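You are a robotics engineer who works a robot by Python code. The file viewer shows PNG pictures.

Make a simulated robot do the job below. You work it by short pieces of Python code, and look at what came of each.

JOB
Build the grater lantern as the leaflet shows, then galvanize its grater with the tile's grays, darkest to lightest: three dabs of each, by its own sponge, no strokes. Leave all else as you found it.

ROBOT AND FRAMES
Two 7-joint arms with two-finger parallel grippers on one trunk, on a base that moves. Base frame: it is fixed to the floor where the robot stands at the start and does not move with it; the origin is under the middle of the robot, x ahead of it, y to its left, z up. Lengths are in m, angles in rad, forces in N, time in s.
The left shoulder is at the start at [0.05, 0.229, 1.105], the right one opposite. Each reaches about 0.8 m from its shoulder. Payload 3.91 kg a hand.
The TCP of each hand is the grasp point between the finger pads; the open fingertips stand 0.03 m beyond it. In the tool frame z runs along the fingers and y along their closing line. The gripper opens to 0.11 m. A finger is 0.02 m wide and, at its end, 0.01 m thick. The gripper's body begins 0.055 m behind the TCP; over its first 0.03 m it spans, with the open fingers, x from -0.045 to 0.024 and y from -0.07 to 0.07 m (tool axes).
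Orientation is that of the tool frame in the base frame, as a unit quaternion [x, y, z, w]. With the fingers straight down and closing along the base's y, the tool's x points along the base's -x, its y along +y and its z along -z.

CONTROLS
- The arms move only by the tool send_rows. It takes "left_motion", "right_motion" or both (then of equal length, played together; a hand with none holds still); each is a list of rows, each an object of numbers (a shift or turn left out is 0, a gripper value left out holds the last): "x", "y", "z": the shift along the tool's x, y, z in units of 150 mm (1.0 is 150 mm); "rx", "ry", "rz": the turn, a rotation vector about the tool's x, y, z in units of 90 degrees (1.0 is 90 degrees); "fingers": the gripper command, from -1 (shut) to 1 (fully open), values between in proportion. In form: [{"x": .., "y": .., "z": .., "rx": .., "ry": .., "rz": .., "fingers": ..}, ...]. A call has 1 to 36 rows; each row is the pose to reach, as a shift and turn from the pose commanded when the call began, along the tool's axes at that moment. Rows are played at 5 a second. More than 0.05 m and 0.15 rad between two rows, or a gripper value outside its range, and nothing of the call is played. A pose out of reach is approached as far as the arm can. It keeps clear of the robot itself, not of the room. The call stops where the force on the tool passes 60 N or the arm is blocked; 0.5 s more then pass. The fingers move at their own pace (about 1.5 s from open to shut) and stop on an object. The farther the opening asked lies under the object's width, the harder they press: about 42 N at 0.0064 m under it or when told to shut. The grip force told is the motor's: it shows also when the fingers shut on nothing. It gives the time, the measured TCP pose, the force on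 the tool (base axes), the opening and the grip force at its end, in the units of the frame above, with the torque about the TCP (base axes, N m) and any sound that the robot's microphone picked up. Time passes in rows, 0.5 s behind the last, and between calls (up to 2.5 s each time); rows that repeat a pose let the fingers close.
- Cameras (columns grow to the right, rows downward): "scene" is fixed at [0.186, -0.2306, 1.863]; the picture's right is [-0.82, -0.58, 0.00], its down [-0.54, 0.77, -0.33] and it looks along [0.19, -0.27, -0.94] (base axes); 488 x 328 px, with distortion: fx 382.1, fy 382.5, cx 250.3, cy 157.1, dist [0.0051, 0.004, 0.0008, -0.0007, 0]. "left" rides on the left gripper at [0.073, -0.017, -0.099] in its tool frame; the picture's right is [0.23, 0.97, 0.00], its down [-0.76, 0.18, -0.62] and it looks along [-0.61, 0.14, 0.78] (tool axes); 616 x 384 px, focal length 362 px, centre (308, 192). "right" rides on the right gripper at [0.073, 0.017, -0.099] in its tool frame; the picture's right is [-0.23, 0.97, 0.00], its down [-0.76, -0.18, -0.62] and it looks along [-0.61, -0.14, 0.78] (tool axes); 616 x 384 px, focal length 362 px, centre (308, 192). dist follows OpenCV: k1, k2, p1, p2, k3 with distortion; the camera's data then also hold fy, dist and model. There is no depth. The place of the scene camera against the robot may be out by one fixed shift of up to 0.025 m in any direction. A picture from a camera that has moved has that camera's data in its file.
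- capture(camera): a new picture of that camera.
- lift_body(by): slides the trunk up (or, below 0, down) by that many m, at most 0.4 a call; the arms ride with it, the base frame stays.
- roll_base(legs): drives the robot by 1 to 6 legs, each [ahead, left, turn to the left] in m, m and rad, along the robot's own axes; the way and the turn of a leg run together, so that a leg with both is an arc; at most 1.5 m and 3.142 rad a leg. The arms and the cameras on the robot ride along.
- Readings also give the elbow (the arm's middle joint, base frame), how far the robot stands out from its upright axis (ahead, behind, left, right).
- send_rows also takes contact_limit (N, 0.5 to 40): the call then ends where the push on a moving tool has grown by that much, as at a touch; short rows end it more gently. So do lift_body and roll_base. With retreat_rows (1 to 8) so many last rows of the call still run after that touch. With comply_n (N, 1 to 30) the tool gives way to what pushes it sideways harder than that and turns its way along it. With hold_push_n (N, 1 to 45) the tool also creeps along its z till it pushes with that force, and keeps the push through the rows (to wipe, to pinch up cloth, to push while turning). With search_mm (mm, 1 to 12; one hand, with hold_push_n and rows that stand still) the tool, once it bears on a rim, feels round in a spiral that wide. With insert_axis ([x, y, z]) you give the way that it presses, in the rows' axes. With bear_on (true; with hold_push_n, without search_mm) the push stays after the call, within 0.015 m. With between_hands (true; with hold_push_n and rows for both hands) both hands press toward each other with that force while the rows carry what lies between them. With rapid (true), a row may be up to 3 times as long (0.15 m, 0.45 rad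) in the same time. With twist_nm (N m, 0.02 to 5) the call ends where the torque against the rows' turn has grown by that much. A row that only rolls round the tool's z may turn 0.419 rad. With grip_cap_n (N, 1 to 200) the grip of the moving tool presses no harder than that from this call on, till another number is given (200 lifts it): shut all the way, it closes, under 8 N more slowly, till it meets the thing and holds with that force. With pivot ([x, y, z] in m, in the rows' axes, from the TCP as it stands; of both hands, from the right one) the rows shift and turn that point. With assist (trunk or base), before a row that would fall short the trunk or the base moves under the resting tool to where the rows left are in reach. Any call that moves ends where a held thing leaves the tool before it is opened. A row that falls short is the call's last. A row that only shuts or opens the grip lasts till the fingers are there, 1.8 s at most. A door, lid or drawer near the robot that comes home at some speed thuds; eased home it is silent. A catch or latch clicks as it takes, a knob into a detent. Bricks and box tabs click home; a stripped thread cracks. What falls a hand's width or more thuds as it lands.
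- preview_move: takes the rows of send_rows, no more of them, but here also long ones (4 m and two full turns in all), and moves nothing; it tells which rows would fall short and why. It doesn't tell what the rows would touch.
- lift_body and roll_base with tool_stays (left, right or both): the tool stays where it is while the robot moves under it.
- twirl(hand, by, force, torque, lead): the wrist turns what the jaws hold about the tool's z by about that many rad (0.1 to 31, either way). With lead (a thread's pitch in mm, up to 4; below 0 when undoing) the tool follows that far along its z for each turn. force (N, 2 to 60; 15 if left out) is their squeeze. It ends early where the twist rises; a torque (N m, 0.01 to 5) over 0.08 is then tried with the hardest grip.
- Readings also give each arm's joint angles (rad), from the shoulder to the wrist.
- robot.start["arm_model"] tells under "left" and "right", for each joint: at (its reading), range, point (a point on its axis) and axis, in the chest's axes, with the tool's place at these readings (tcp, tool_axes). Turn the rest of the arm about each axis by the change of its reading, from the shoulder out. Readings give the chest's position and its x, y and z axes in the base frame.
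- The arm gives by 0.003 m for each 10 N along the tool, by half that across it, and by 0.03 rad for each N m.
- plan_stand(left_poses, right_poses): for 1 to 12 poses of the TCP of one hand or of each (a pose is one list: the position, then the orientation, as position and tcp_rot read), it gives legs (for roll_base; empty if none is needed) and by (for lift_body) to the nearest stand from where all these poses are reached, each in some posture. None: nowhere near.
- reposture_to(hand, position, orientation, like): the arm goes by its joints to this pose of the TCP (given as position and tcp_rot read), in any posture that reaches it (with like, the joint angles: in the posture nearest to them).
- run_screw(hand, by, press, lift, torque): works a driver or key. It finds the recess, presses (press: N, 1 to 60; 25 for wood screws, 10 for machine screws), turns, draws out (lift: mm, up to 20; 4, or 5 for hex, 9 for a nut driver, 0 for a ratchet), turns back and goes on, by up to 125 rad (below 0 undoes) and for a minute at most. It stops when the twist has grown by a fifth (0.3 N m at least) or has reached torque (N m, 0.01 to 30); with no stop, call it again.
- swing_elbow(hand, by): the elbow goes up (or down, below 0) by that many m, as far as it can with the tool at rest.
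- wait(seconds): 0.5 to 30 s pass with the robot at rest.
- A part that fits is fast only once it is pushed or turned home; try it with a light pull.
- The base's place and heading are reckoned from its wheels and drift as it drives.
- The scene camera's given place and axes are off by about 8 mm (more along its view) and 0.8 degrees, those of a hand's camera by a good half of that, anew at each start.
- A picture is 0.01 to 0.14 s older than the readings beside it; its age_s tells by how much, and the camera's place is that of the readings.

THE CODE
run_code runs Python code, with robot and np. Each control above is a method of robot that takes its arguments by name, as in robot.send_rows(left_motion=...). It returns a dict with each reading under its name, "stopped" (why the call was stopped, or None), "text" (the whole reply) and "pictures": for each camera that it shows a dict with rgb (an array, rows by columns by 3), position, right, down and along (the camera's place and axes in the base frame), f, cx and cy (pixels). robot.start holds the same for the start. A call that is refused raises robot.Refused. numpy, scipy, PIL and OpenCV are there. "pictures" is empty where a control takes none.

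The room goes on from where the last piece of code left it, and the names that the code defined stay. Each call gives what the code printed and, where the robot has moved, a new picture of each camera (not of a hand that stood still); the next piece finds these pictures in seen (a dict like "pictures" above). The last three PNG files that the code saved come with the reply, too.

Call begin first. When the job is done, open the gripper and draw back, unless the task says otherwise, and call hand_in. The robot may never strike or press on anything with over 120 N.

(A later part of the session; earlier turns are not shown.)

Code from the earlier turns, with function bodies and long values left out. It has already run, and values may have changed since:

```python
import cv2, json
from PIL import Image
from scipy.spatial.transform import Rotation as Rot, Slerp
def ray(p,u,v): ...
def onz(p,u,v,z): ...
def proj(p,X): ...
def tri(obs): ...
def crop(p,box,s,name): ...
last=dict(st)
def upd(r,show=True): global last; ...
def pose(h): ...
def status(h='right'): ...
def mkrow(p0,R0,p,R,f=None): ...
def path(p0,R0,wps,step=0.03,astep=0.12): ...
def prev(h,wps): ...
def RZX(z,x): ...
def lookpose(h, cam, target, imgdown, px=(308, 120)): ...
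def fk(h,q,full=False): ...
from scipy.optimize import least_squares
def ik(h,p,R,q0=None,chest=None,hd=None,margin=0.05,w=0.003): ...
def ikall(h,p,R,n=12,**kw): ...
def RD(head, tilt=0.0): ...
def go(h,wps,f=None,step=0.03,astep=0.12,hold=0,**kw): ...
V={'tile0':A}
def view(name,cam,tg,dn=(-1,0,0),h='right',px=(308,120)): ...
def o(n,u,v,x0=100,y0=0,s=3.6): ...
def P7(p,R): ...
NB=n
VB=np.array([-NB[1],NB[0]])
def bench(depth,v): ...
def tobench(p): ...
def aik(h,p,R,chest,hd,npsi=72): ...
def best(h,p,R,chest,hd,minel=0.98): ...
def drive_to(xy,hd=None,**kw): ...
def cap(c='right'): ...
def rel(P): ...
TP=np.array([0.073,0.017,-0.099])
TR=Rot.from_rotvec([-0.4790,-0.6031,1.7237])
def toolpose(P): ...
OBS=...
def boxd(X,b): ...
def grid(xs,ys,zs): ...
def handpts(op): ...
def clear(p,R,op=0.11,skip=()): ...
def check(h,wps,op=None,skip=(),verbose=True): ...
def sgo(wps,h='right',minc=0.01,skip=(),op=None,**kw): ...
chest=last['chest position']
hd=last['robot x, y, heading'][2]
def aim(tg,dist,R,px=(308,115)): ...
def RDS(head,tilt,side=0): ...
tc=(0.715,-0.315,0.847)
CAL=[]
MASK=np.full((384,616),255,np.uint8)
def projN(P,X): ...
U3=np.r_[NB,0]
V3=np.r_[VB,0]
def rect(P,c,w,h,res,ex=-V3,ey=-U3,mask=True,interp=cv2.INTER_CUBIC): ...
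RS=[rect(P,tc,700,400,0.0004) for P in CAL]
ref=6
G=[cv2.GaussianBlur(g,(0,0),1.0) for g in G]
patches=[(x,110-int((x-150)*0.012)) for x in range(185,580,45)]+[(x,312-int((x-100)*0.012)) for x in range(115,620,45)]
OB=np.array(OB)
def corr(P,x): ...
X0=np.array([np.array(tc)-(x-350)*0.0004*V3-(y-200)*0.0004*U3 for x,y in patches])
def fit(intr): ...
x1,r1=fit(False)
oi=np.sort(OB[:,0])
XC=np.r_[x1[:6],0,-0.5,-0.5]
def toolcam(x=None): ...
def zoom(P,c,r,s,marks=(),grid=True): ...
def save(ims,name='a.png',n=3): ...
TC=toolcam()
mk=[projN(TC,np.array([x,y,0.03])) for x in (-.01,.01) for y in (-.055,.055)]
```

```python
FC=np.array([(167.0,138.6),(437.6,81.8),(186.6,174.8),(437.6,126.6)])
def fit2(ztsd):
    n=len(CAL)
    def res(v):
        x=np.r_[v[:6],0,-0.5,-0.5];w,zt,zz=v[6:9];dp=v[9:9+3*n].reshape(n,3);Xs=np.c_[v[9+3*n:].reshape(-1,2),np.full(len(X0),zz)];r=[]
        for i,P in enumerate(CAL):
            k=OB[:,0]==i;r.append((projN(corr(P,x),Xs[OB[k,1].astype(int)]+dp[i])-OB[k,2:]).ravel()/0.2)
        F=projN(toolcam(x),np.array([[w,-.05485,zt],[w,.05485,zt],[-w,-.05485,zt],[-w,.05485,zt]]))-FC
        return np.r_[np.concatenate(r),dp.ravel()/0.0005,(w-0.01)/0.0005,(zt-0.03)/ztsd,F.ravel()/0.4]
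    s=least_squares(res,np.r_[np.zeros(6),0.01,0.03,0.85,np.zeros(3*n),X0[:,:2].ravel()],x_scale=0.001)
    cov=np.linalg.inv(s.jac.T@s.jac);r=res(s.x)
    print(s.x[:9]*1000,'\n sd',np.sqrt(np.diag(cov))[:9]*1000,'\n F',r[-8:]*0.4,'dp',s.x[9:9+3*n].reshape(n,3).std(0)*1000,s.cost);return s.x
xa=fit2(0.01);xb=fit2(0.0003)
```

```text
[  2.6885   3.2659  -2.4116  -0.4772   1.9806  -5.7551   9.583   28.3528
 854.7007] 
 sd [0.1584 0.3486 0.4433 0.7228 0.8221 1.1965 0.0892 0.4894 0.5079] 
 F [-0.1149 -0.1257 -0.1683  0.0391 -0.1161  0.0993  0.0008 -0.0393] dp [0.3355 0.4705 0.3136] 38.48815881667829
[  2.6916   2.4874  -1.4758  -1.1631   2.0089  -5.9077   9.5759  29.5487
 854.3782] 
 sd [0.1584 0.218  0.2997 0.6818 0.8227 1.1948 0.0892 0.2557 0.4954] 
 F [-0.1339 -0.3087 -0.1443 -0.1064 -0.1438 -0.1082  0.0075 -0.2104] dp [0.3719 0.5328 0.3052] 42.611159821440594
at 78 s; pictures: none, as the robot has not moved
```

```python
XC=np.r_[0.7*xa[:6]+0.3*xb[:6],0,-0.5,-0.5];TC=toolcam()
def fix(P):
    Q=corr(P,XC);Q['tp'],Q['tR']=toolpose(P);return Q
cap0=cap
def cap(c='right'):
    P=cap0(c);return fix(P) if c=='right' else P
for k in ('g0','g1','g2','g3'): V[k]=fix(V[k])
CALF=[fix(P) for P in CAL]
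def pose(h):
    if h=='right':
        P=cap0('right');return toolpose(P)
    return np.array(last[h+'_position'],float),Rot.from_quat(last[h+'_tcp_rot'])
for k,v in {'top_far_r':[o('g1',968,498),o('g2',668,347)],'brass':[o('g1',1218,210),o('g2',1018,607),o('g3',874,636)],'batt':[o('g1',1225,521),o('g2',768,790)],'tin':[o('g1',1494,196),o('g3',1162,650)],'bot_far_r':[o('g1',935,307),o('g2',813,465),o('g3',620,651)]}.items(): print(k,tri(v))
OBS['block']=((0.875,-0.38,0.865),(0.075,0.086,0.032),-9);OBS['bench']=((0.62,-0.6,0.42),(0.305,0.8,0.429),-9.2)
PV=[]
for a,t,s,d in [(-9,25,0,0.24),(30,35,0,0.2),(-9,55,0,0.2),(-40,30,0,0.2),(-9,30,0,0.18)]:
    R=RDS(a,t,s);p=aim((0.875,-0.38,0.89),d,R,(308,125));print(p,clear(p,R),best('right',p,R,chest,hd,1.15))
    try: sgo([(p,R)],minc=0.012)
    except RuntimeError as e: print(a,t,s,e);continue
    robot.wait(seconds=0.5);PV.append(cap());print(last['right_elbow'],last['right_joint angles'],last['chest position'])
save([P['rgb'][:260] for P in PV],n=3)
```

```text
top_far_r (array([ 0.5428, -0.2952,  0.9967]), [0.0006, 0.0006])
brass (array([ 0.5693, -0.3827,  0.8859]), [0.0011, 0.0012, 0.0013])
batt (array([ 0.4784, -0.378 ,  0.8934]), [0.0002, 0.0002])
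tin (array([ 0.5504, -0.4711,  0.856 ]), [0.0004, 0.0004])
bot_far_r (array([ 0.5515, -0.3021,  0.8511]), [0.0006, 0.001, 0.001])
[ 0.8598 -0.3863  1.0078] (0.07941293504471483, 'block') 0.9228767239542743
-9 25 0 maximum recursion depth exceeded
[ 0.852  -0.3983  0.9642] (0.03686755192825267, 'block') 0.8489309965924918
30 35 0 maximum recursion depth exceeded
[ 0.8223 -0.3761  0.9498] (0.02737201266267278, 'block') 0.8690798804703115
-9 55 0 maximum recursion depth exceeded
[ 0.855  -0.3689  0.9664] (0.038446183661149075, 'block') 0.8359255258828571
-40 30 0 maximum recursion depth exceeded
[ 0.8533 -0.3788  0.9466] (0.01857983758621498, 'block') 0.9420392396417872
-9 30 0 maximum recursion depth exceeded
Traceback (most recent call last):
  File "code31", line 22, in <module>
    save([P['rgb'][:260] for P in PV],n=3)
    ~~~~^^^^^^^^^^^^^^^^^^^^^^^^^^^^^^^^^^
  File "code29", line 20, in save
    Image.fromarray(np.vstack([np.hstack(ims[i:i+n]) for i in range(0,len(ims),n)])).save(name)
                    ~~~~~~~~~^^^^^^^^^^^^^^^^^^^^^^^^^^^^^^^^^^^^^^^^^^^^^^^^^^^^^^
ValueError: need at least one array to concatenate
at 78 s; pictures: none, as the robot has not moved
```

```python
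def cap0(c='right'):
    P=dict(robot.capture(camera=c)['pictures'][c])
    if c!='scene': P['tcp']=np.array(last[c+'_position']);P['quat']=np.array(last[c+'_tcp_rot'])
    return P
PV=[]
for a,t,s,d in [(-9,25,0,0.24),(30,35,0,0.2),(-9,55,0,0.2),(-40,30,0,0.2),(-9,30,0,0.18)]:
    R=RDS(a,t,s);p=aim((0.875,-0.38,0.89),d,R,(308,125))
    try: sgo([(p,R)],minc=0.012)
    except RuntimeError as e: print(a,t,s,e);continue
    upd(robot.wait(seconds=0.5));PV.append(cap());print(last['right_elbow'],last['right_joint angles'],last['chest position'],PV[-1]['tp']-PV[-1]['tcp'],PV[-1]['tp']-p)
save([P['rgb'][:260] for P in PV],n=3)
```

```text
[0.5103, -0.4954, 1.2329] [1.747, 1.646, -1.923, 1.23, -1.817, 1.063, 0.742] [0.0555, -0.1998, 1.2393] [ 0.0003 -0.0021 -0.0014] [-0.     -0.003   0.0009]
[0.4841, -0.5214, 1.2235] [1.738, 1.765, -2.107, 1.203, -1.271, 0.618, -0.314] [0.0555, -0.1998, 1.2393] [ 0.0011 -0.0017 -0.    ] [ 0.0002  0.0014 -0.0003]
[0.4776, -0.5262, 1.2138] [1.883, 1.791, -2.4, 1.646, -2.864, 0.819, 1.73] [0.0558, -0.1988, 1.2428] [ 0.0008 -0.003   0.0004] [ 0.0005 -0.0012  0.0029]
[0.5395, -0.4504, 1.2373] [1.894, 1.463, -2.309, 1.227, -1.965, 1.115, 1.562] [0.0561, -0.1992, 1.2332] [ 0.0012 -0.0028 -0.0014] [-0.0016  0.0012 -0.0019]
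[0.5114, -0.4925, 1.221] [1.871, 1.632, -2.262, 1.297, -1.939, 0.833, 0.974] [0.0561, -0.1991, 1.2332] [ 0.0028 -0.0022 -0.0003] [ 0.001   0.001  -0.0006]
at 89 s; pictures: scene, right, a.png
```

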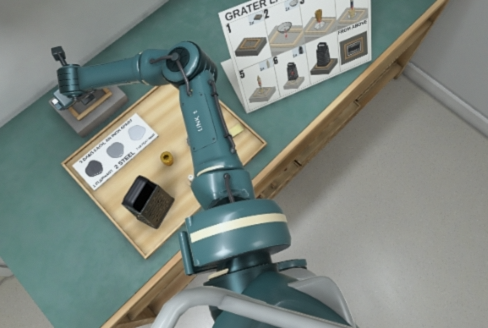

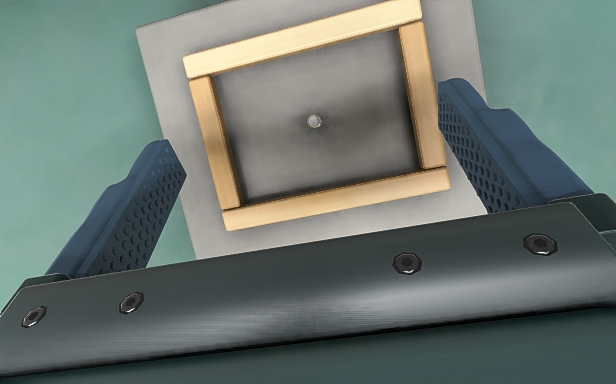

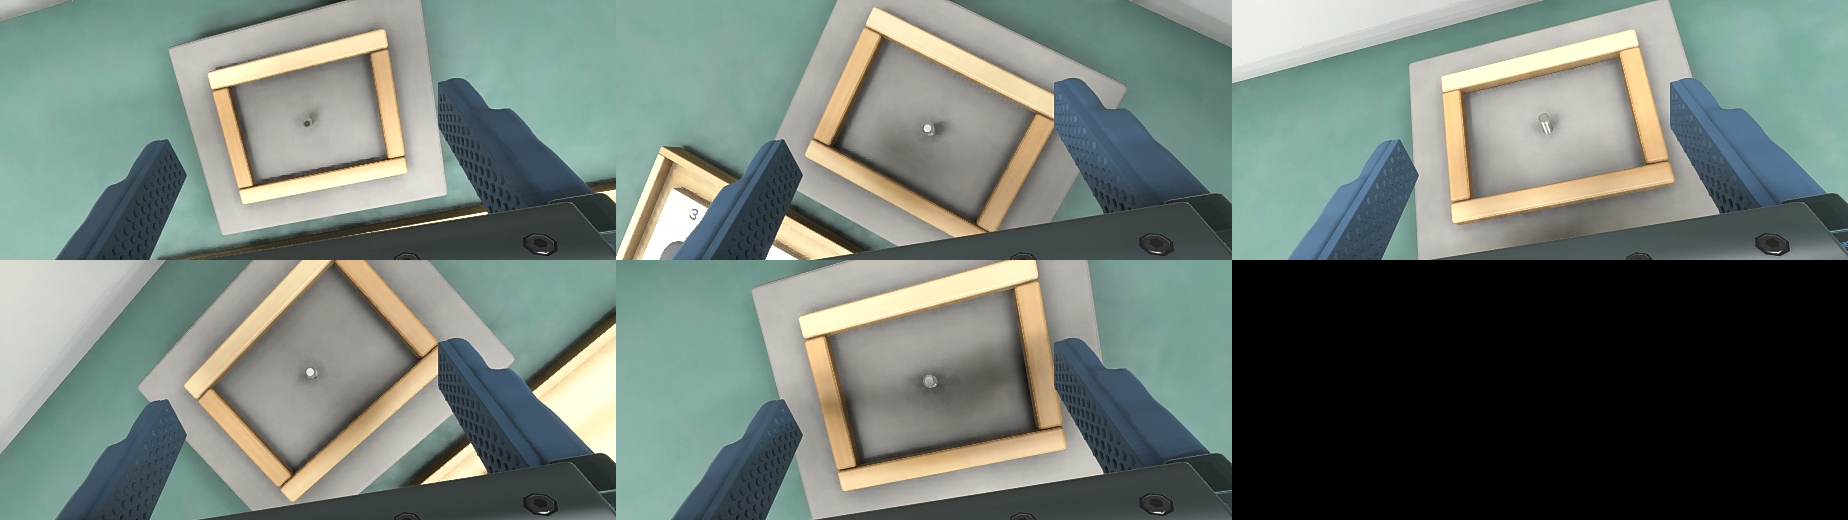

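```python
save([zoom(P,(310,122),20,12) for P in PV],'a.png')
def benchpt(d,v,z): return np.r_[bench(d,v),z]
save([rect(P,(0.875,-0.38,0.895),600,500,0.00033)[0] for P in PV],'b.png')
```

```text
at 89 s; pictures: a.png, b.png
```

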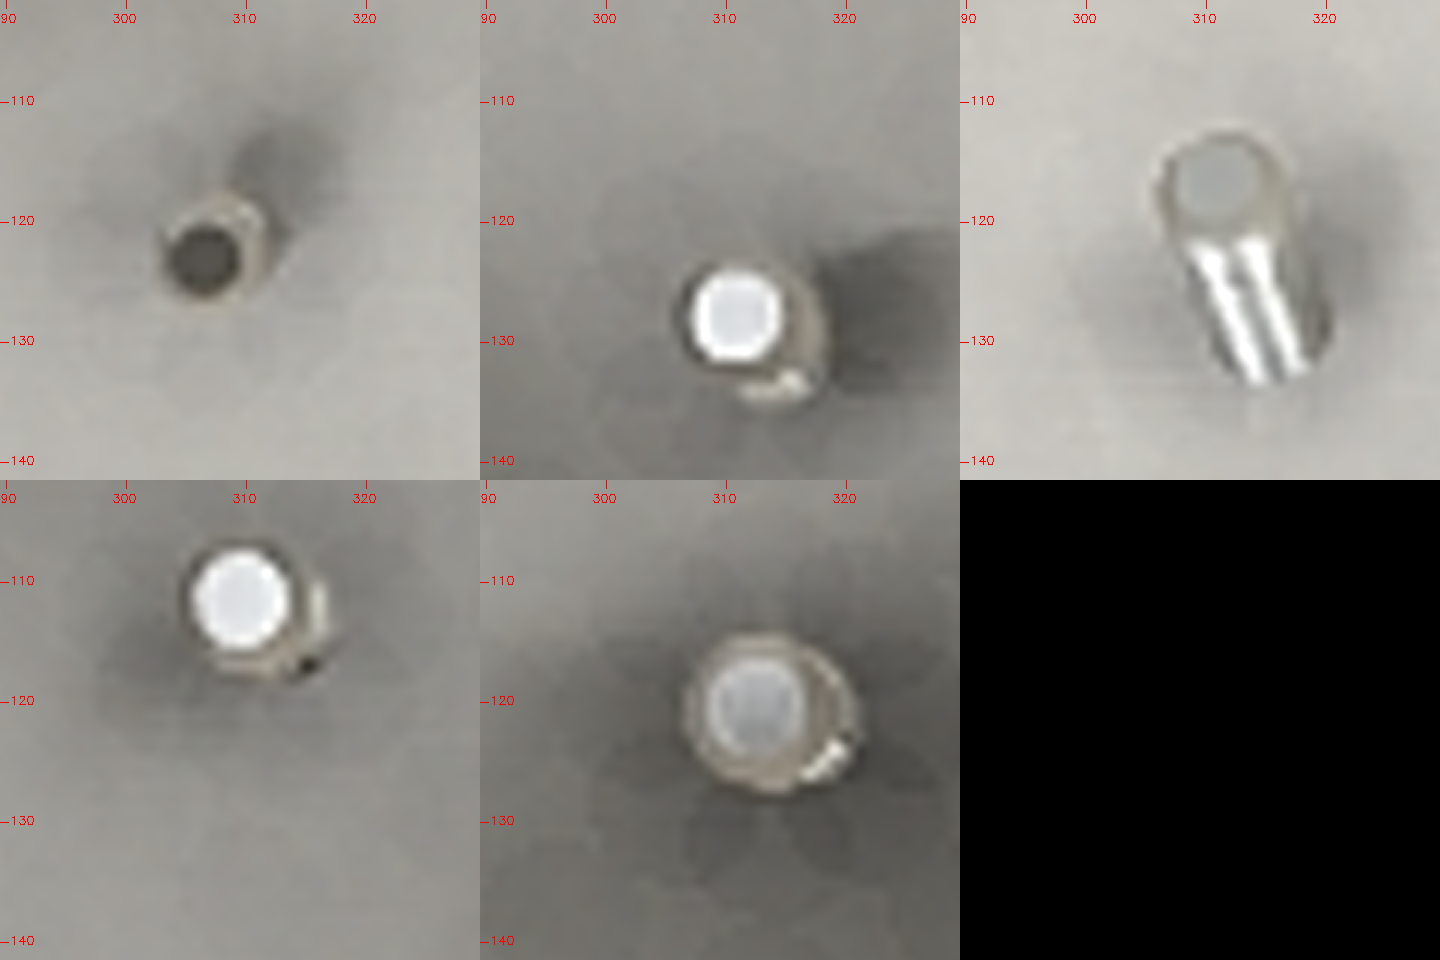

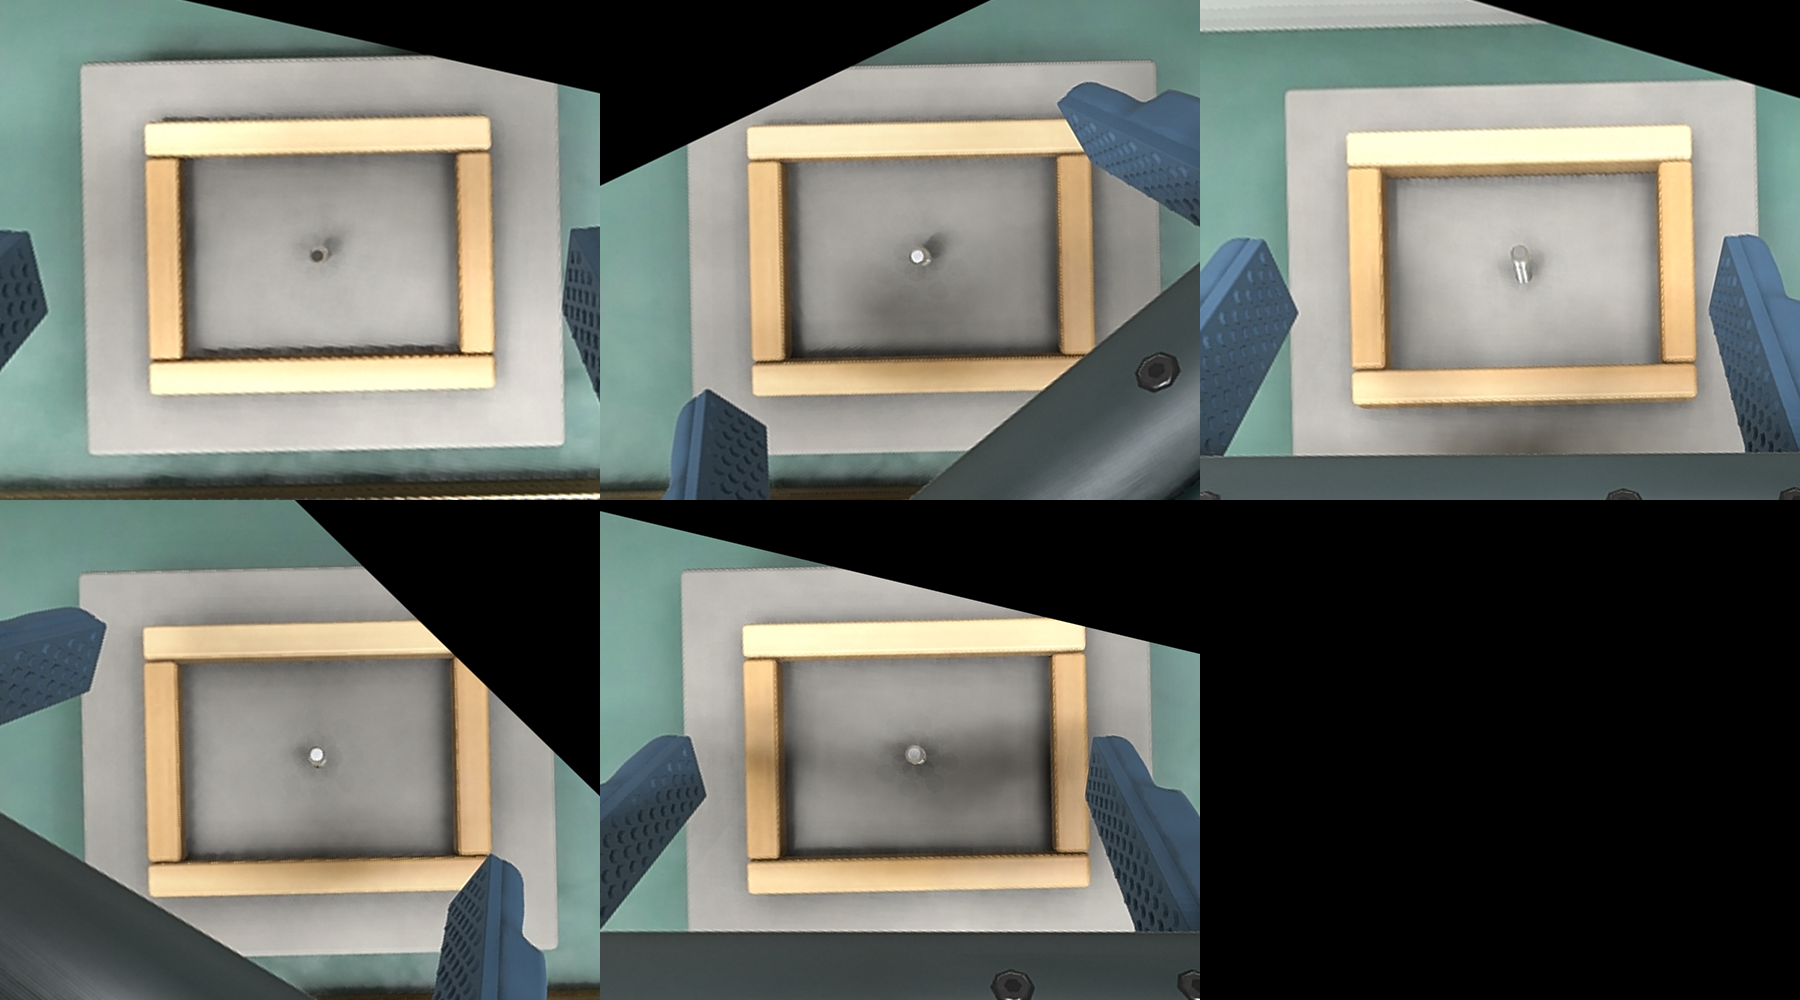

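```python
pp=[(306.5,123.2),(310.9,127.8),(311.1,116.5),(309.6,111.5),(312.6,120.5)]
print(tri([(P,*u) for P,u in zip(PV,pp)]))
def ro(i,x,y):
    X=np.array((0.875,-0.38,0.895))-(x%600-300)*0.00033*V3-(y%500-250)*0.00033*U3
    return (PV[i],*projN(PV[i],X))
for nm,ob in {'fl':[ro(0,145,123),ro(1,747,127),ro(2,1347,132),ro(3,143,628),ro(4,742,626)],'nl':[ro(0,151,395),ro(1,753,395),ro(2,1353,403),ro(3,150,896),ro(4,749,893)],'nr':[ro(0,495,386),ro(2,1697,395),ro(4,1089,885)],'fr':[ro(0,490,116),ro(2,1691,125)],
 'blk_fl':[ro(0,80,65),ro(2,1285,91),ro(3,79,574),ro(4,681,572)]}.items(): print(nm,tri(ob))
for P,u in zip(PV,pp): print(onz(P,*u,0.897))
```

```text
(array([ 0.8725, -0.3853,  0.897 ]), [0.0001, 0.0004, 0.0009, 0.0002, 0.001])
fl (array([ 0.925 , -0.3345,  0.8906]), [0.0005, 0.0006, 0.0006, 0.0005, 0.0009])
nl (array([ 0.835 , -0.3214,  0.8889]), [0.0004, 0.0003, 0.0003, 0.0, 0.0009])
nr (array([ 0.819 , -0.437 ,  0.8882]), [0.0002, 0.0012, 0.0013])
fr (array([ 0.9091, -0.4501,  0.8903]), [0.0004, 0.0004])
blk_fl (array([ 0.9509, -0.3124,  0.8812]), [0.0003, 0.0004, 0.0001, 0.0006])
[ 0.8724 -0.3853  0.897 ]
[ 0.8721 -0.3855  0.897 ]
[ 0.8723 -0.3862  0.897 ]
[ 0.8726 -0.3851  0.897 ]
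[ 0.873  -0.3845  0.897 ]
at 89 s; pictures: none, as the robot has not moved
```

```python
PIN=np.array([0.8725,-0.3853,0.897])
OBS.update({'grater':((0.513,-0.262,0.945),(0.034,0.046,0.098),9),'candle':((0.468,-0.454,0.90),(0.012,0.012,0.052),0),'batt':((0.478,-0.378,0.873),(0.009,0.009,0.025),0),
'brass':((0.569,-0.383,0.868),(0.016,0.016,0.021),0),'tin':((0.549,-0.473,0.857),(0.025,0.025,0.009),0),'block':((0.8725,-0.3853,0.865),(0.068,0.085,0.025),-8)})
chest=last['chest position'];hd=last['robot x, y, heading'][2]
for t in (20,30,40):
    print(t,[(a,round(clear((0.549,-0.473,0.882),RD(a,t),0.07,('tin','bench'))[0],3),round(best('right',np.array((0.549,-0.473,0.882)),RD(a,t),chest,hd,1.1),2)) for a in range(-120,181,20)])
TV=[]
for tg,a,t,s,d in [((0.549,-0.473,0.855),60,10,0,0.30),((0.549,-0.473,0.855),110,30,0,0.24),((0.549,-0.473,0.855),120,5,0,0.24),((0.51,-0.42,0.88),100,45,0,0.25),((0.51,-0.42,0.88),20,0,0,0.27)]:
    R=RDS(a,t,s);p=aim(tg,d,R,(308,125));print(p,clear(p,R),best('right',p,R,chest,hd,1.15))
```

```text
20 [(-120, 0.007, np.float64(0.57)), (-100, -0.001, np.float64(0.49)), (-80, -0.006, np.float64(0.41)), (-60, -0.006, np.float64(0.36)), (-40, -0.006, np.float64(0.33)), (-20, -0.003, np.float64(0.33)), (0, -0.002, np.float64(0.37)), (20, -0.008, np.float64(0.42)), (40, -0.008, np.float64(0.5)), (60, -0.004, np.float64(0.58)), (80, 0.001, np.float64(0.6)), (100, 0.015, np.float64(0.59)), (120, 0.023, np.float64(0.56)), (140, 0.026, np.float64(0.54)), (160, 0.021, np.float64(0.57)), (180, 0.019, np.float64(0.61))]
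30 [(-120, 0.015, np.float64(0.62)), (-100, 0.001, np.float64(0.5)), (-80, -0.006, np.float64(0.4)), (-60, -0.007, np.float64(0.31)), (-40, -0.008, np.float64(0.27)), (-20, -0.008, np.float64(0.27)), (0, -0.007, np.float64(0.32)), (20, -0.009, np.float64(0.41)), (40, -0.01, np.float64(0.52)), (60, -0.004, np.float64(0.64)), (80, 0.001, np.float64(0.63)), (100, 0.019, np.float64(0.58)), (120, 0.02, np.float64(0.52)), (140, 0.024, np.float64(0.48)), (160, 0.022, np.float64(0.58)), (180, 0.019, np.float64(0.69))]
40 [(-120, 0.006, np.float64(0.69)), (-100, 0.003, np.float64(0.54)), (-80, -0.011, np.float64(0.4)), (-60, -0.008, np.float64(0.3)), (-40, -0.006, np.float64(0.24)), (-20, -0.007, np.float64(0.25)), (0, -0.007, np.float64(0.31)), (20, -0.009, np.float64(0.42)), (40, -0.009, np.float64(0.56)), (60, -0.004, np.float64(0.68)), (80, -0.007, np.float64(0.69)), (100, 0.005, np.float64(0.62)), (120, 0.017, np.float64(0.42)), (140, 0.021, np.float64(0.37)), (160, 0.023, np.float64(0.5)), (180, 0.019, np.float64(0.66))]
[ 0.5795 -0.4503  1.0293] (0.06440888276160153, 'candle') 0.4415790244398585
[ 0.5654 -0.4928  0.9712] (0.031151612967444467, 'candle') 0.6570755306693334
[ 0.5429 -0.4452  0.9705] (0.0012858299697239388, 'candle') 0.3939166264327958
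[ 0.5294 -0.4739  0.9954] (0.00871197165910249, 'leaflet') 0.48773202702171115
[ 0.5619 -0.4137  1.0192] (0.03577803658180373, 'grater') 0.32852924099011416
at 89 s; pictures: none, as the robot has not moved
```

```python
def tryview(tg,a,t,s,d,px=(308,125),via=None,minc=0.015):
    R=RDS(a,t,s);p=aim(tg,d,R,px)
    sgo(([] if via is None else via)+[(p,R)],minc=minc)
    upd(robot.wait(seconds=0.5));P=cap();print(p,last['right_elbow'],last['right_joint angles']);return P
sgo([((0.82,-0.39,1.03),RD(0,20))],minc=0.015)
TV=[]
for tg,a,t,s,d in [((0.549,-0.473,0.855),60,5,0,0.30),((0.51,-0.42,0.88),60,0,0,0.27),((0.549,-0.473,0.855),120,5,0,0.27),((0.549,-0.473,0.855),110,30,0,0.24),((0.51,-0.41,0.88),100,35,0,0.26)]:
    try: TV.append(tryview(tg,a,t,s,d))
    except RuntimeError as e: print(e)
save([P['rgb'][:260] for P in TV],n=3)
```

```text
[ 0.587  -0.4373  1.0256] [0.3242, -0.6038, 1.1917] [1.754, 2.367, -1.677, 2.068, -1.642, 1.576, -0.44]
[ 0.5457 -0.3819  1.0192] [0.3399, -0.6028, 1.1968] [1.735, 2.311, -1.716, 2.285, -1.669, 1.625, -0.159]
[ 0.54   -0.4337  0.9981] [0.2951, -0.6091, 1.195] [1.716, 2.456, -1.765, 2.173, -1.628, 1.543, -1.463]
guard: True (0.010957249755957365, 'candle')
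[ 0.527  -0.4444  1.0133] [0.2611, -0.6114, 1.2441] [1.531, 2.562, -1.796, 1.932, -0.998, 1.311, -1.628]
at 99 s; pictures: scene, right, a.png
```

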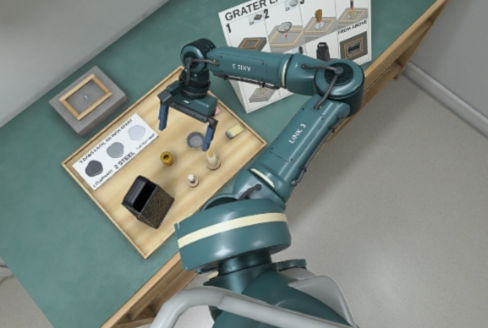

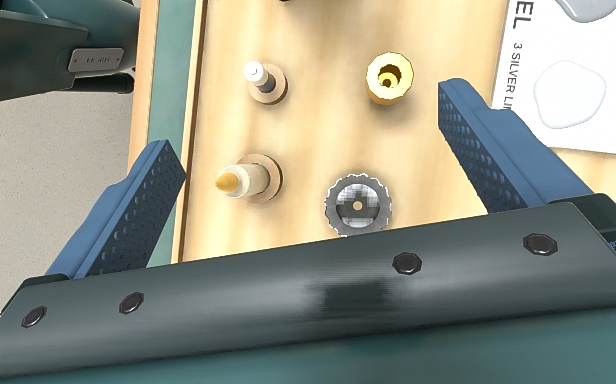

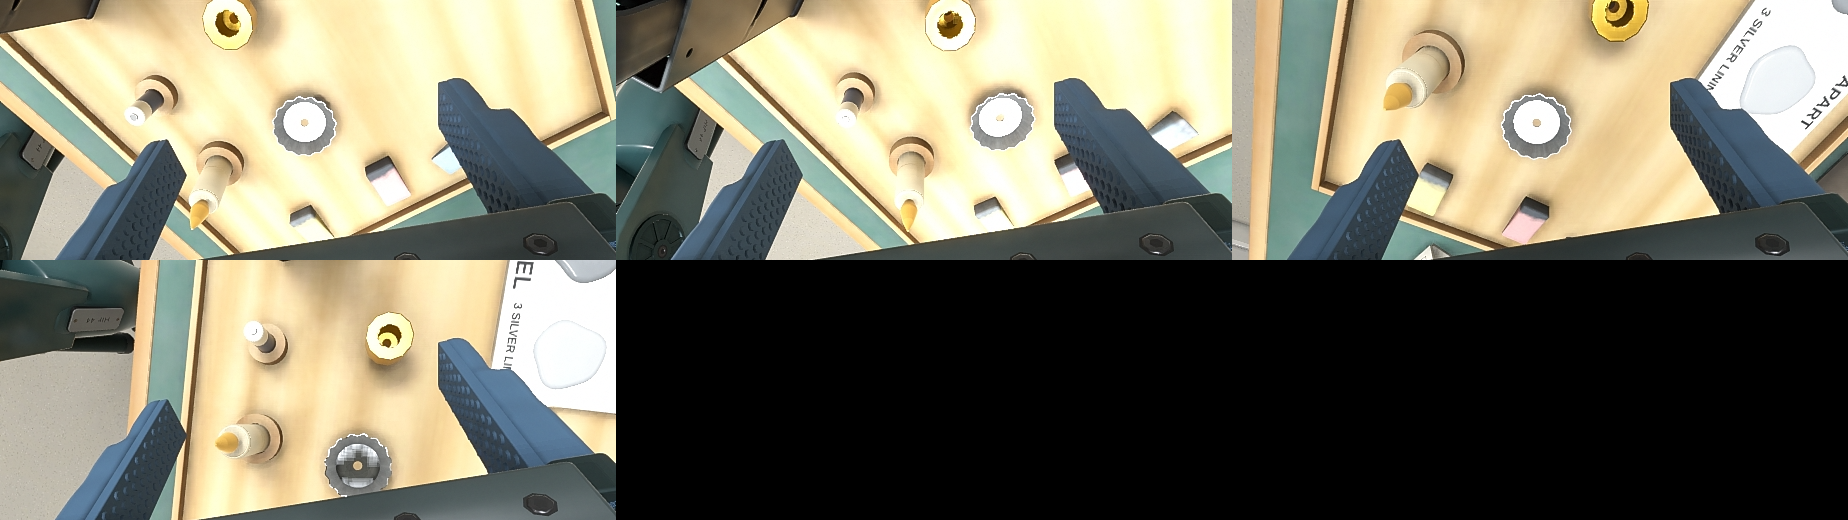

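```python
def zs(Ps,X,r,s,marks=None): return [zoom(P,projN(P,np.array(X)),r,s,() if marks is None else projN(P,np.array(marks))) for P in Ps]
save(zs(TV,(0.549,-0.473,0.857),40,6)+zs(TV,(0.569,-0.383,0.875),40,6),'a.png',4)
save(zs(TV,(0.478,-0.378,0.875),40,6)+zs(TV,(0.468,-0.454,0.905),60,4),'b.png',4)
```

```text
at 99 s; pictures: a.png, b.png
```

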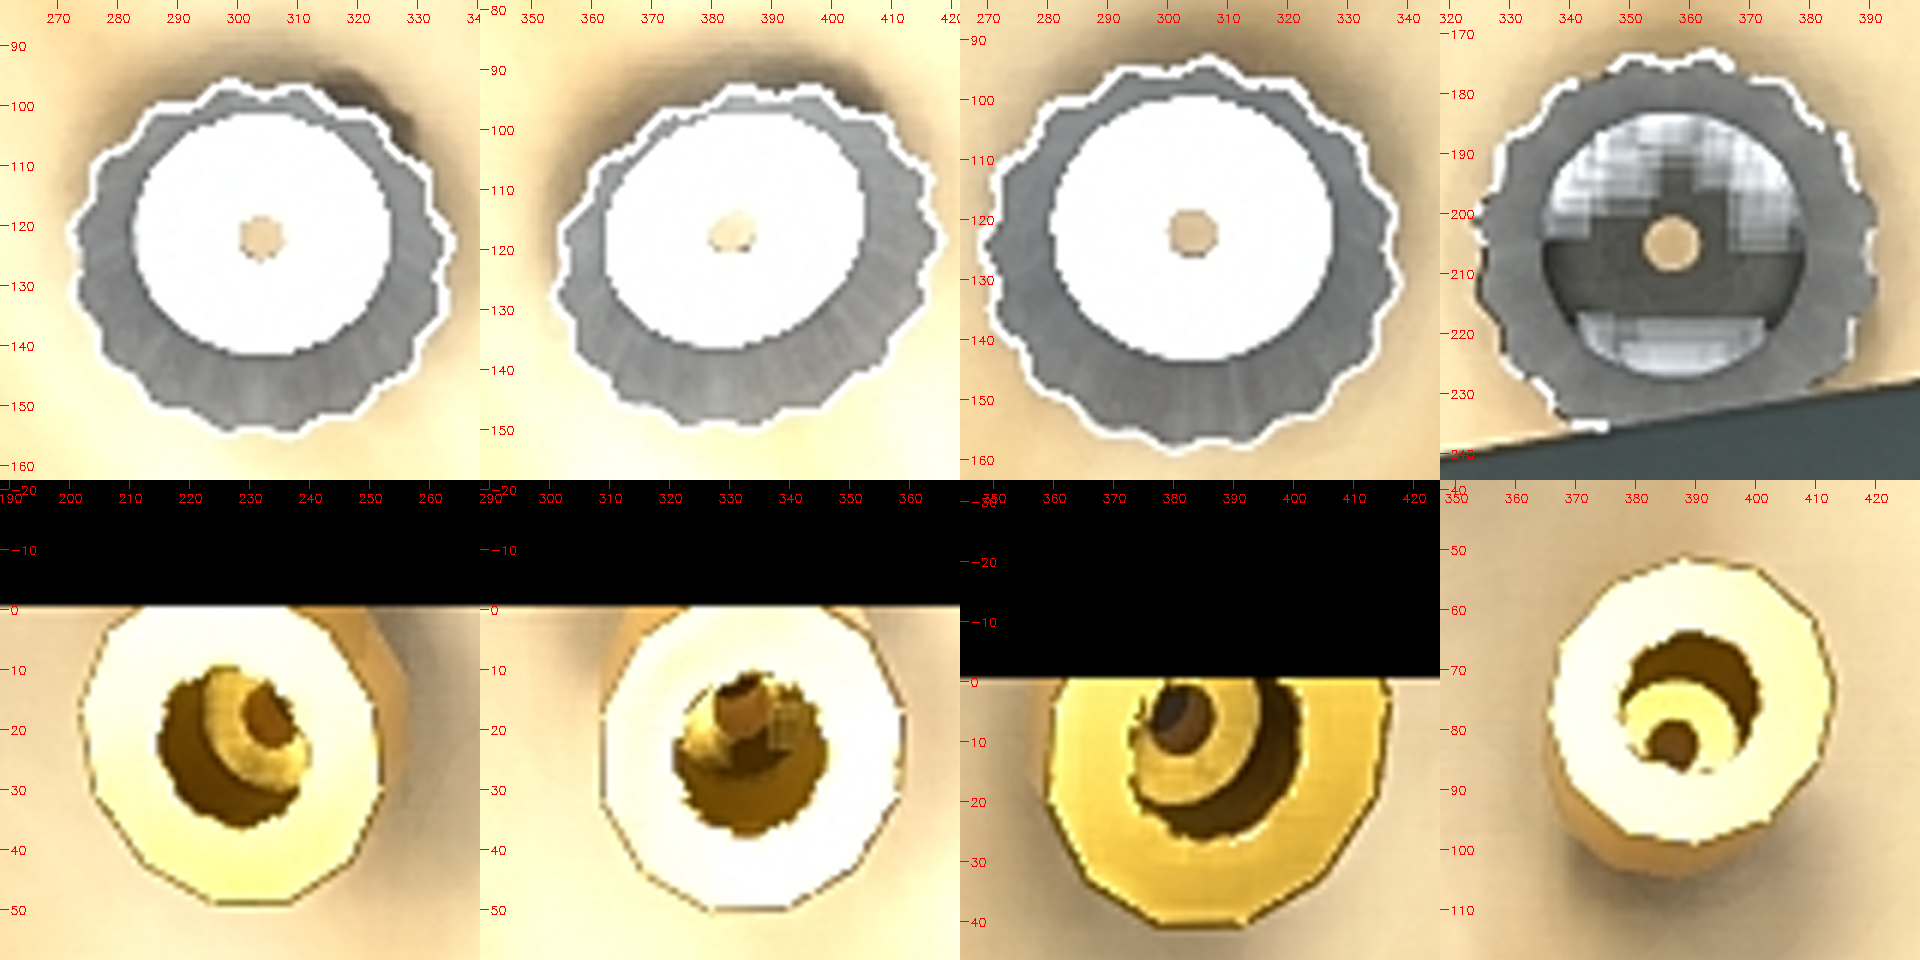

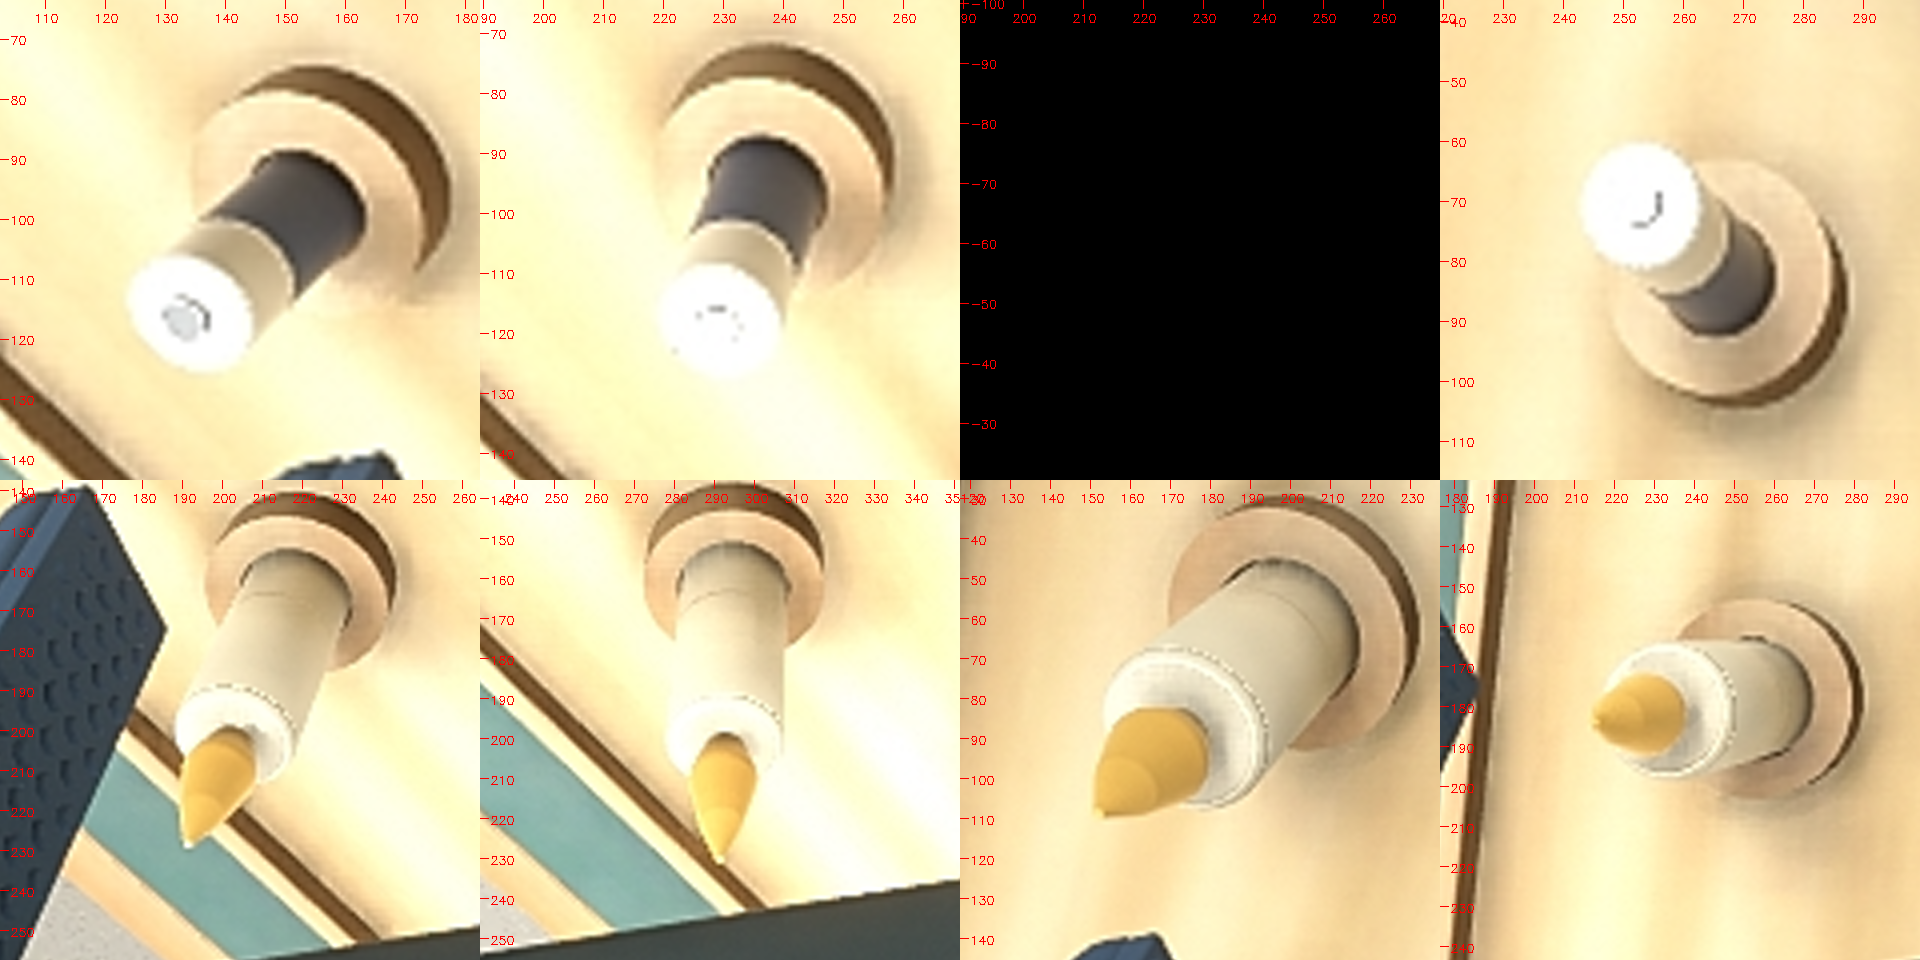

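```python
def zo(P,X,r,s,x,y):
    c=projN(P,np.array(X));x0,y0=int(c[0])-r,int(c[1])-r;W=2*r*s
    return (P,x0+((x%W)-(s-1)/2)/s,y0+((y%W)-(s-1)/2)/s)
def ZT(Ps,X,r,s,xy): 
    return tri([zo(P,X,r,s,*q) for P,q in zip(Ps,xy) if q is not None])
def dia(P,X,w): return w*((np.array(X)-P['position'])@P['along'])/362.1
tinX=(0.549,-0.473,0.857);brX=(0.569,-0.383,0.875);baX=(0.478,-0.378,0.875);caX=(0.468,-0.454,0.905)
th=ZT(TV,tinX,40,6,[(262,237),(733,232),(1192,233),(1671,243)]);print('tin hole',th,dia(TV[3],th[0],57/6),dia(TV[3],th[0],264/6))
tr=ZT(TV,tinX,40,6,[(261,258),(749,257),(1192,256),(1676,246)]);print('tin rim',tr,dia(TV[3],tr[0],402/6))
bt=ZT(TV,brX,40,6,[(232,746),(752,754),(1218,748),(1691,701)]);print('brass top',bt,dia(TV[3],bt[0],285/6),dia(TV[3],bt[0],140/6))
bf=ZT(TV,brX,40,6,[(268,716),(741,711),(1183,719),(1672,744)]);print('brass floor',bf,dia(TV[3],bf[0],52/6))
ba=ZT(TV,baX,40,6,[(191,313),(721,320),None,(1642,205)]);print('batt top',ba,dia(TV[3],ba[0],121/6))
br=ZT(TV,baX,40,6,[(308,200),(770,188),None,(1720,277)]);print('batt ring',br,dia(TV[3],br[0],230/6))
ft=ZT(TV,caX,60,4,[(187,846),(720,862),(1098,810),(1596,721)]);print('flame',ft)
ct=ZT(TV,caX,60,4,[(235,735),(723,742),(1183,727),(1666,708)]);print('candle top',ct,dia(TV[3],ct[0],133/4))
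cr=ZT(TV,caX,60,4,[(296,597),(733,586),(1287,627),(1754,698)]);print('candle ring',cr,dia(TV[3],cr[0],198/4))
```

```text
tin hole (array([ 0.5485, -0.4752,  0.849 ]), [0.0006, 0.0014, 0.0007, 0.0016]) 0.007547095308896023 0.034954967746465795
tin rim (array([ 0.549 , -0.4748,  0.8575]), [0.0005, 0.002, 0.0011, 0.0018]) 0.0516448727620222
brass top (array([ 0.5695, -0.3838,  0.8867]), [0.0003, 0.0015, 0.0006, 0.0013]) 0.0315912474199893 0.015518507504556148
brass floor (array([ 0.5692, -0.384 ,  0.8665]), [0.0003, 0.0015, 0.0006, 0.0012]) 0.006244473397797655
batt top (array([ 0.4795, -0.3792,  0.8963]), [0.0004, 0.0011, 0.0014]) 0.01349847517230582
batt ring (array([ 0.4795, -0.3791,  0.8595]), [0.0004, 0.001, 0.0015]) 0.029505079501085666
flame (array([ 0.4688, -0.4525,  0.9438]), [0.0008, 0.0014, 0.0011, 0.0012])
candle top (array([ 0.4681, -0.4525,  0.9113]), [0.001, 0.0012, 0.0009, 0.0015]) 0.021527860613682073
candle ring (array([ 0.4679, -0.4527,  0.8583]), [0.0007, 0.0015, 0.0011, 0.0012]) 0.0392295074894574
at 99 s; pictures: none, as the robot has not moved
```

```python
def fv(op): return float(np.clip(op/0.11*2-1,-1,1))
def grip(op,h='right',n=1,**kw):
    r=upd(robot.send_rows(**{h+'_motion':[dict(fingers=fv(op))]*n},**kw));print('open',last[h+'_opening'],'grip',last[h+'_grasp_force']);return r
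OBS.update({'candle':((0.468,-0.4526,0.897),(0.011,0.011,0.049),0),'batt':((0.4795,-0.379,0.873),(0.008,0.008,0.025),0),'brass':((0.5695,-0.384,0.868),(0.016,0.016,0.02),0),'tin':((0.549,-0.475,0.854),(0.025,0.025,0.006),0),'bench':((0.62,-0.6,0.42),(0.305,0.8,0.428),-9.2)})
grip(0.068)
Rt=RD(115,25)
def tcp_for(X,R,loc): return np.array(X)-R.apply(loc)
pt=tcp_for((0.549,-0.475,0.859),Rt,(0,0,0.0245));print(pt)
sgo([((0.56,-0.48,1.0),Rt),(pt+[0,0,0.035],Rt)],minc=0.012)
upd(robot.wait(seconds=0.5));P=cap();status();print(last['right_joint angles'],last['right_elbow'])
def circ(c,r,n=24): return np.array([np.array(c)+[r*np.cos(a),r*np.sin(a),0] for a in np.linspace(0,2*np.pi,n,endpoint=False)])
save([zoom(P,projN(P,np.array([0.549,-0.475,0.855])),80,6,projN(P,np.vstack([circ((0.549,-0.475,0.859),0.0255),circ((0.549,-0.475,0.849),0.0175),circ((0.549,-0.475,0.849),0.0036,8)])))])
```

```text
open 0.0677 grip 0.1
[ 0.5534 -0.4844  0.8812]
right p [ 0.5542 -0.4861  0.9177] z [-0.1799  0.385  -0.9052] y [ 0.9072  0.4207 -0.0013] F [0.0, 0.2, 0.4] T [-0.02, -0.02, 0.02] open 0.0677 grip 0.1 t 101.8
[1.553, 2.346, -2.023, 1.691, -1.159, 1.229, -1.932] [0.3253, -0.6048, 1.2245]
at 102 s; pictures: scene, right, a.png
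```

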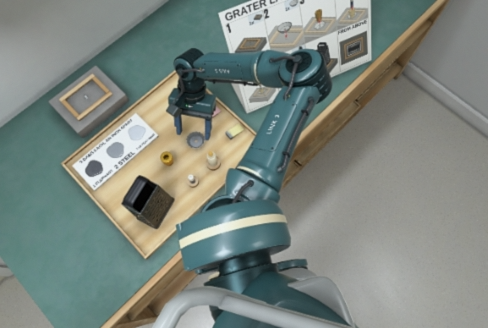

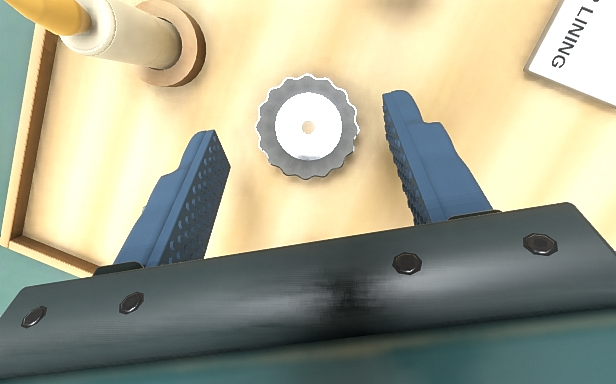

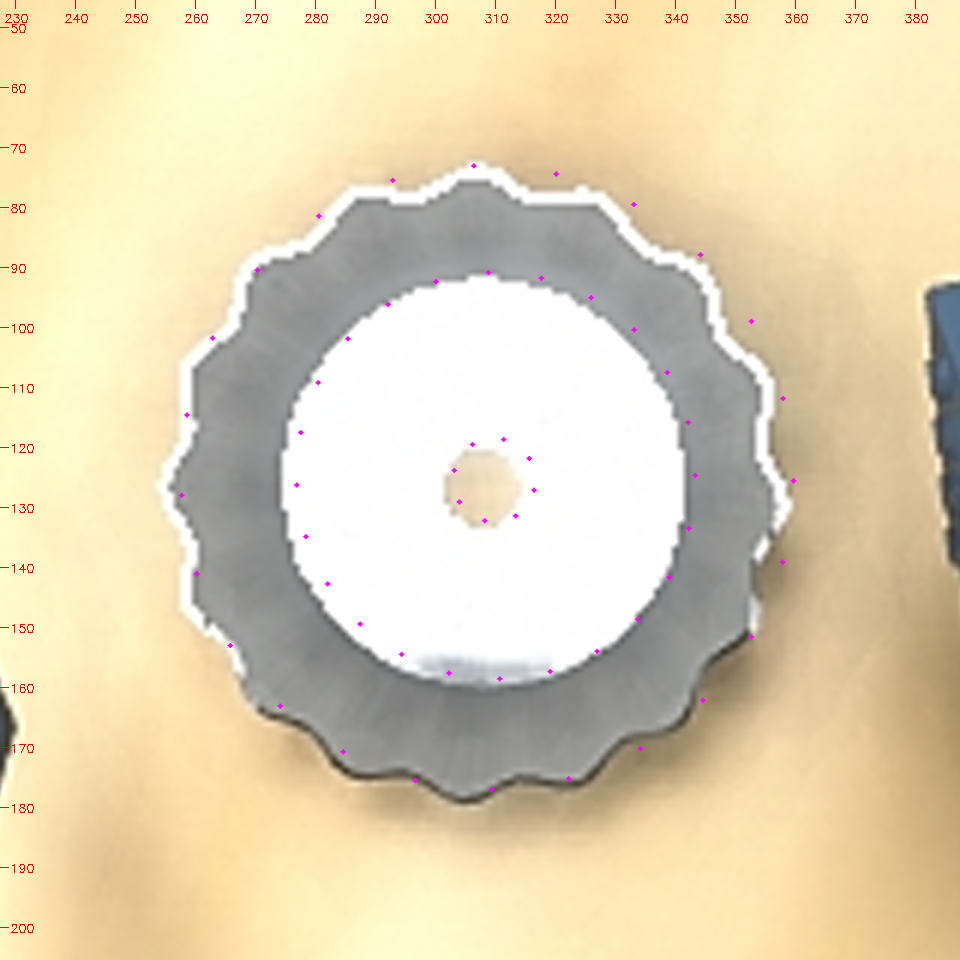

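```python
c=onz(P,307.8,126.5,0.849);print(c)
pt=tcp_for((c[0],c[1],0.859),Rt,(0,0,0.0245))
go('right',[(pt+[0,0,0.008],Rt)],step=0.01);status()
r=go('right',[(pt+[0,0,-0.006],Rt)],step=0.001,contact_limit=3);status();print(r['text'][:300])
p,R=pose('right');print('lowest corner',(p+R.apply([-0.01,0,0.03]))[2])
```

```text
[ 0.5481 -0.4757  0.849 ]
right p [ 0.5536 -0.4821  0.8879] z [-0.1821  0.3842 -0.9051] y [ 0.9058  0.4236 -0.0024] F [0.0, 0.8, -0.4] T [0.0, 0.0, 0.0] open 0.0677 grip 0.1 t 102.7
STOPPED: stopped in row 13 (right hand): the force on the tool changed by as much as was asked; the commanded pose now lies on the row's line, as far along as the tool got
right p [ 0.5521 -0.4875  0.8796] z [-0.1747  0.3814 -0.9078] y [0.9068 0.4216 0.0026] F [-0.4, 0.6, 0.4] T [0.01, 0.0, -0.02] open 0.0677 grip 0.1 t 105.8
time: 105.8
left_position: [0.3642, 0.1246, 1.2503]
left_tcp_rot: [-0.437, 0.9, 0.0, -0.001]
left_wrist_force: [0.2, -0.6, -0.6]
left_torque: [-0.03, -0.01, 0.03]
left_opening: 0.11
left_grasp_force: 0.0
left_joint angles: [1.944, 0.045, -1.391, 1.22, -1.274, 1.871, -1.887]
left_elbow: [0.0903, 0.20
lowest corner 0.8481375068555125
at 106 s; pictures: scene, right
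```

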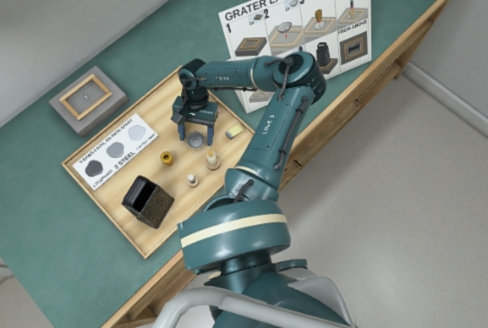

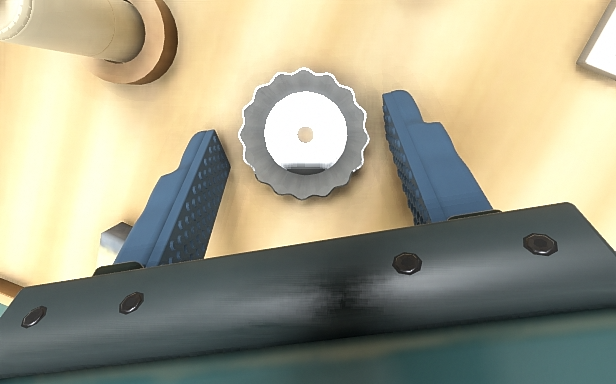

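```python
def blob(P,c,r,fn):
    x0,y0=int(c[0])-r,int(c[1])-r;w=fn(P['rgb'][y0:y0+2*r+1,x0:x0+2*r+1].astype(float))
    ys,xs=np.mgrid[y0:y0+2*r+1,x0:x0+2*r+1];w=w*((xs-c[0])**2+(ys-c[1])**2<=r*r)
    return np.array([(xs*w).sum()/w.sum(),(ys*w).sum()/w.sum()]),2*np.sqrt(w.sum()/np.pi)
for i in range(4):
    P=cap();u,d=blob(P,(305,134),14,lambda a:np.clip((245-a[...,2])/40,0,1));print(P['tp'],P['tcp'],u,d,onz(P,*u,0.849),P['age_s'])
    upd(robot.wait(seconds=0.5))
```

```text
[ 0.5521 -0.4875  0.8796] [ 0.5524 -0.4837  0.8794] [304.979  134.2225] 15.940727152188513 [ 0.5487 -0.4773  0.849 ] 0.025
[ 0.5521 -0.4874  0.8796] [ 0.5524 -0.4837  0.8794] [304.8578 134.349 ] 15.836551370933277 [ 0.5487 -0.4773  0.849 ] 0.035
[ 0.5522 -0.4874  0.8796] [ 0.5524 -0.4837  0.8794] [304.9684 134.282 ] 16.05315183552429 [ 0.5487 -0.4772  0.849 ] 0.045
[ 0.5521 -0.4874  0.8796] [ 0.5524 -0.4837  0.8794] [304.9389 134.3388] 16.042242454831392 [ 0.5487 -0.4773  0.849 ] 0.022
at 108 s; pictures: scene
```

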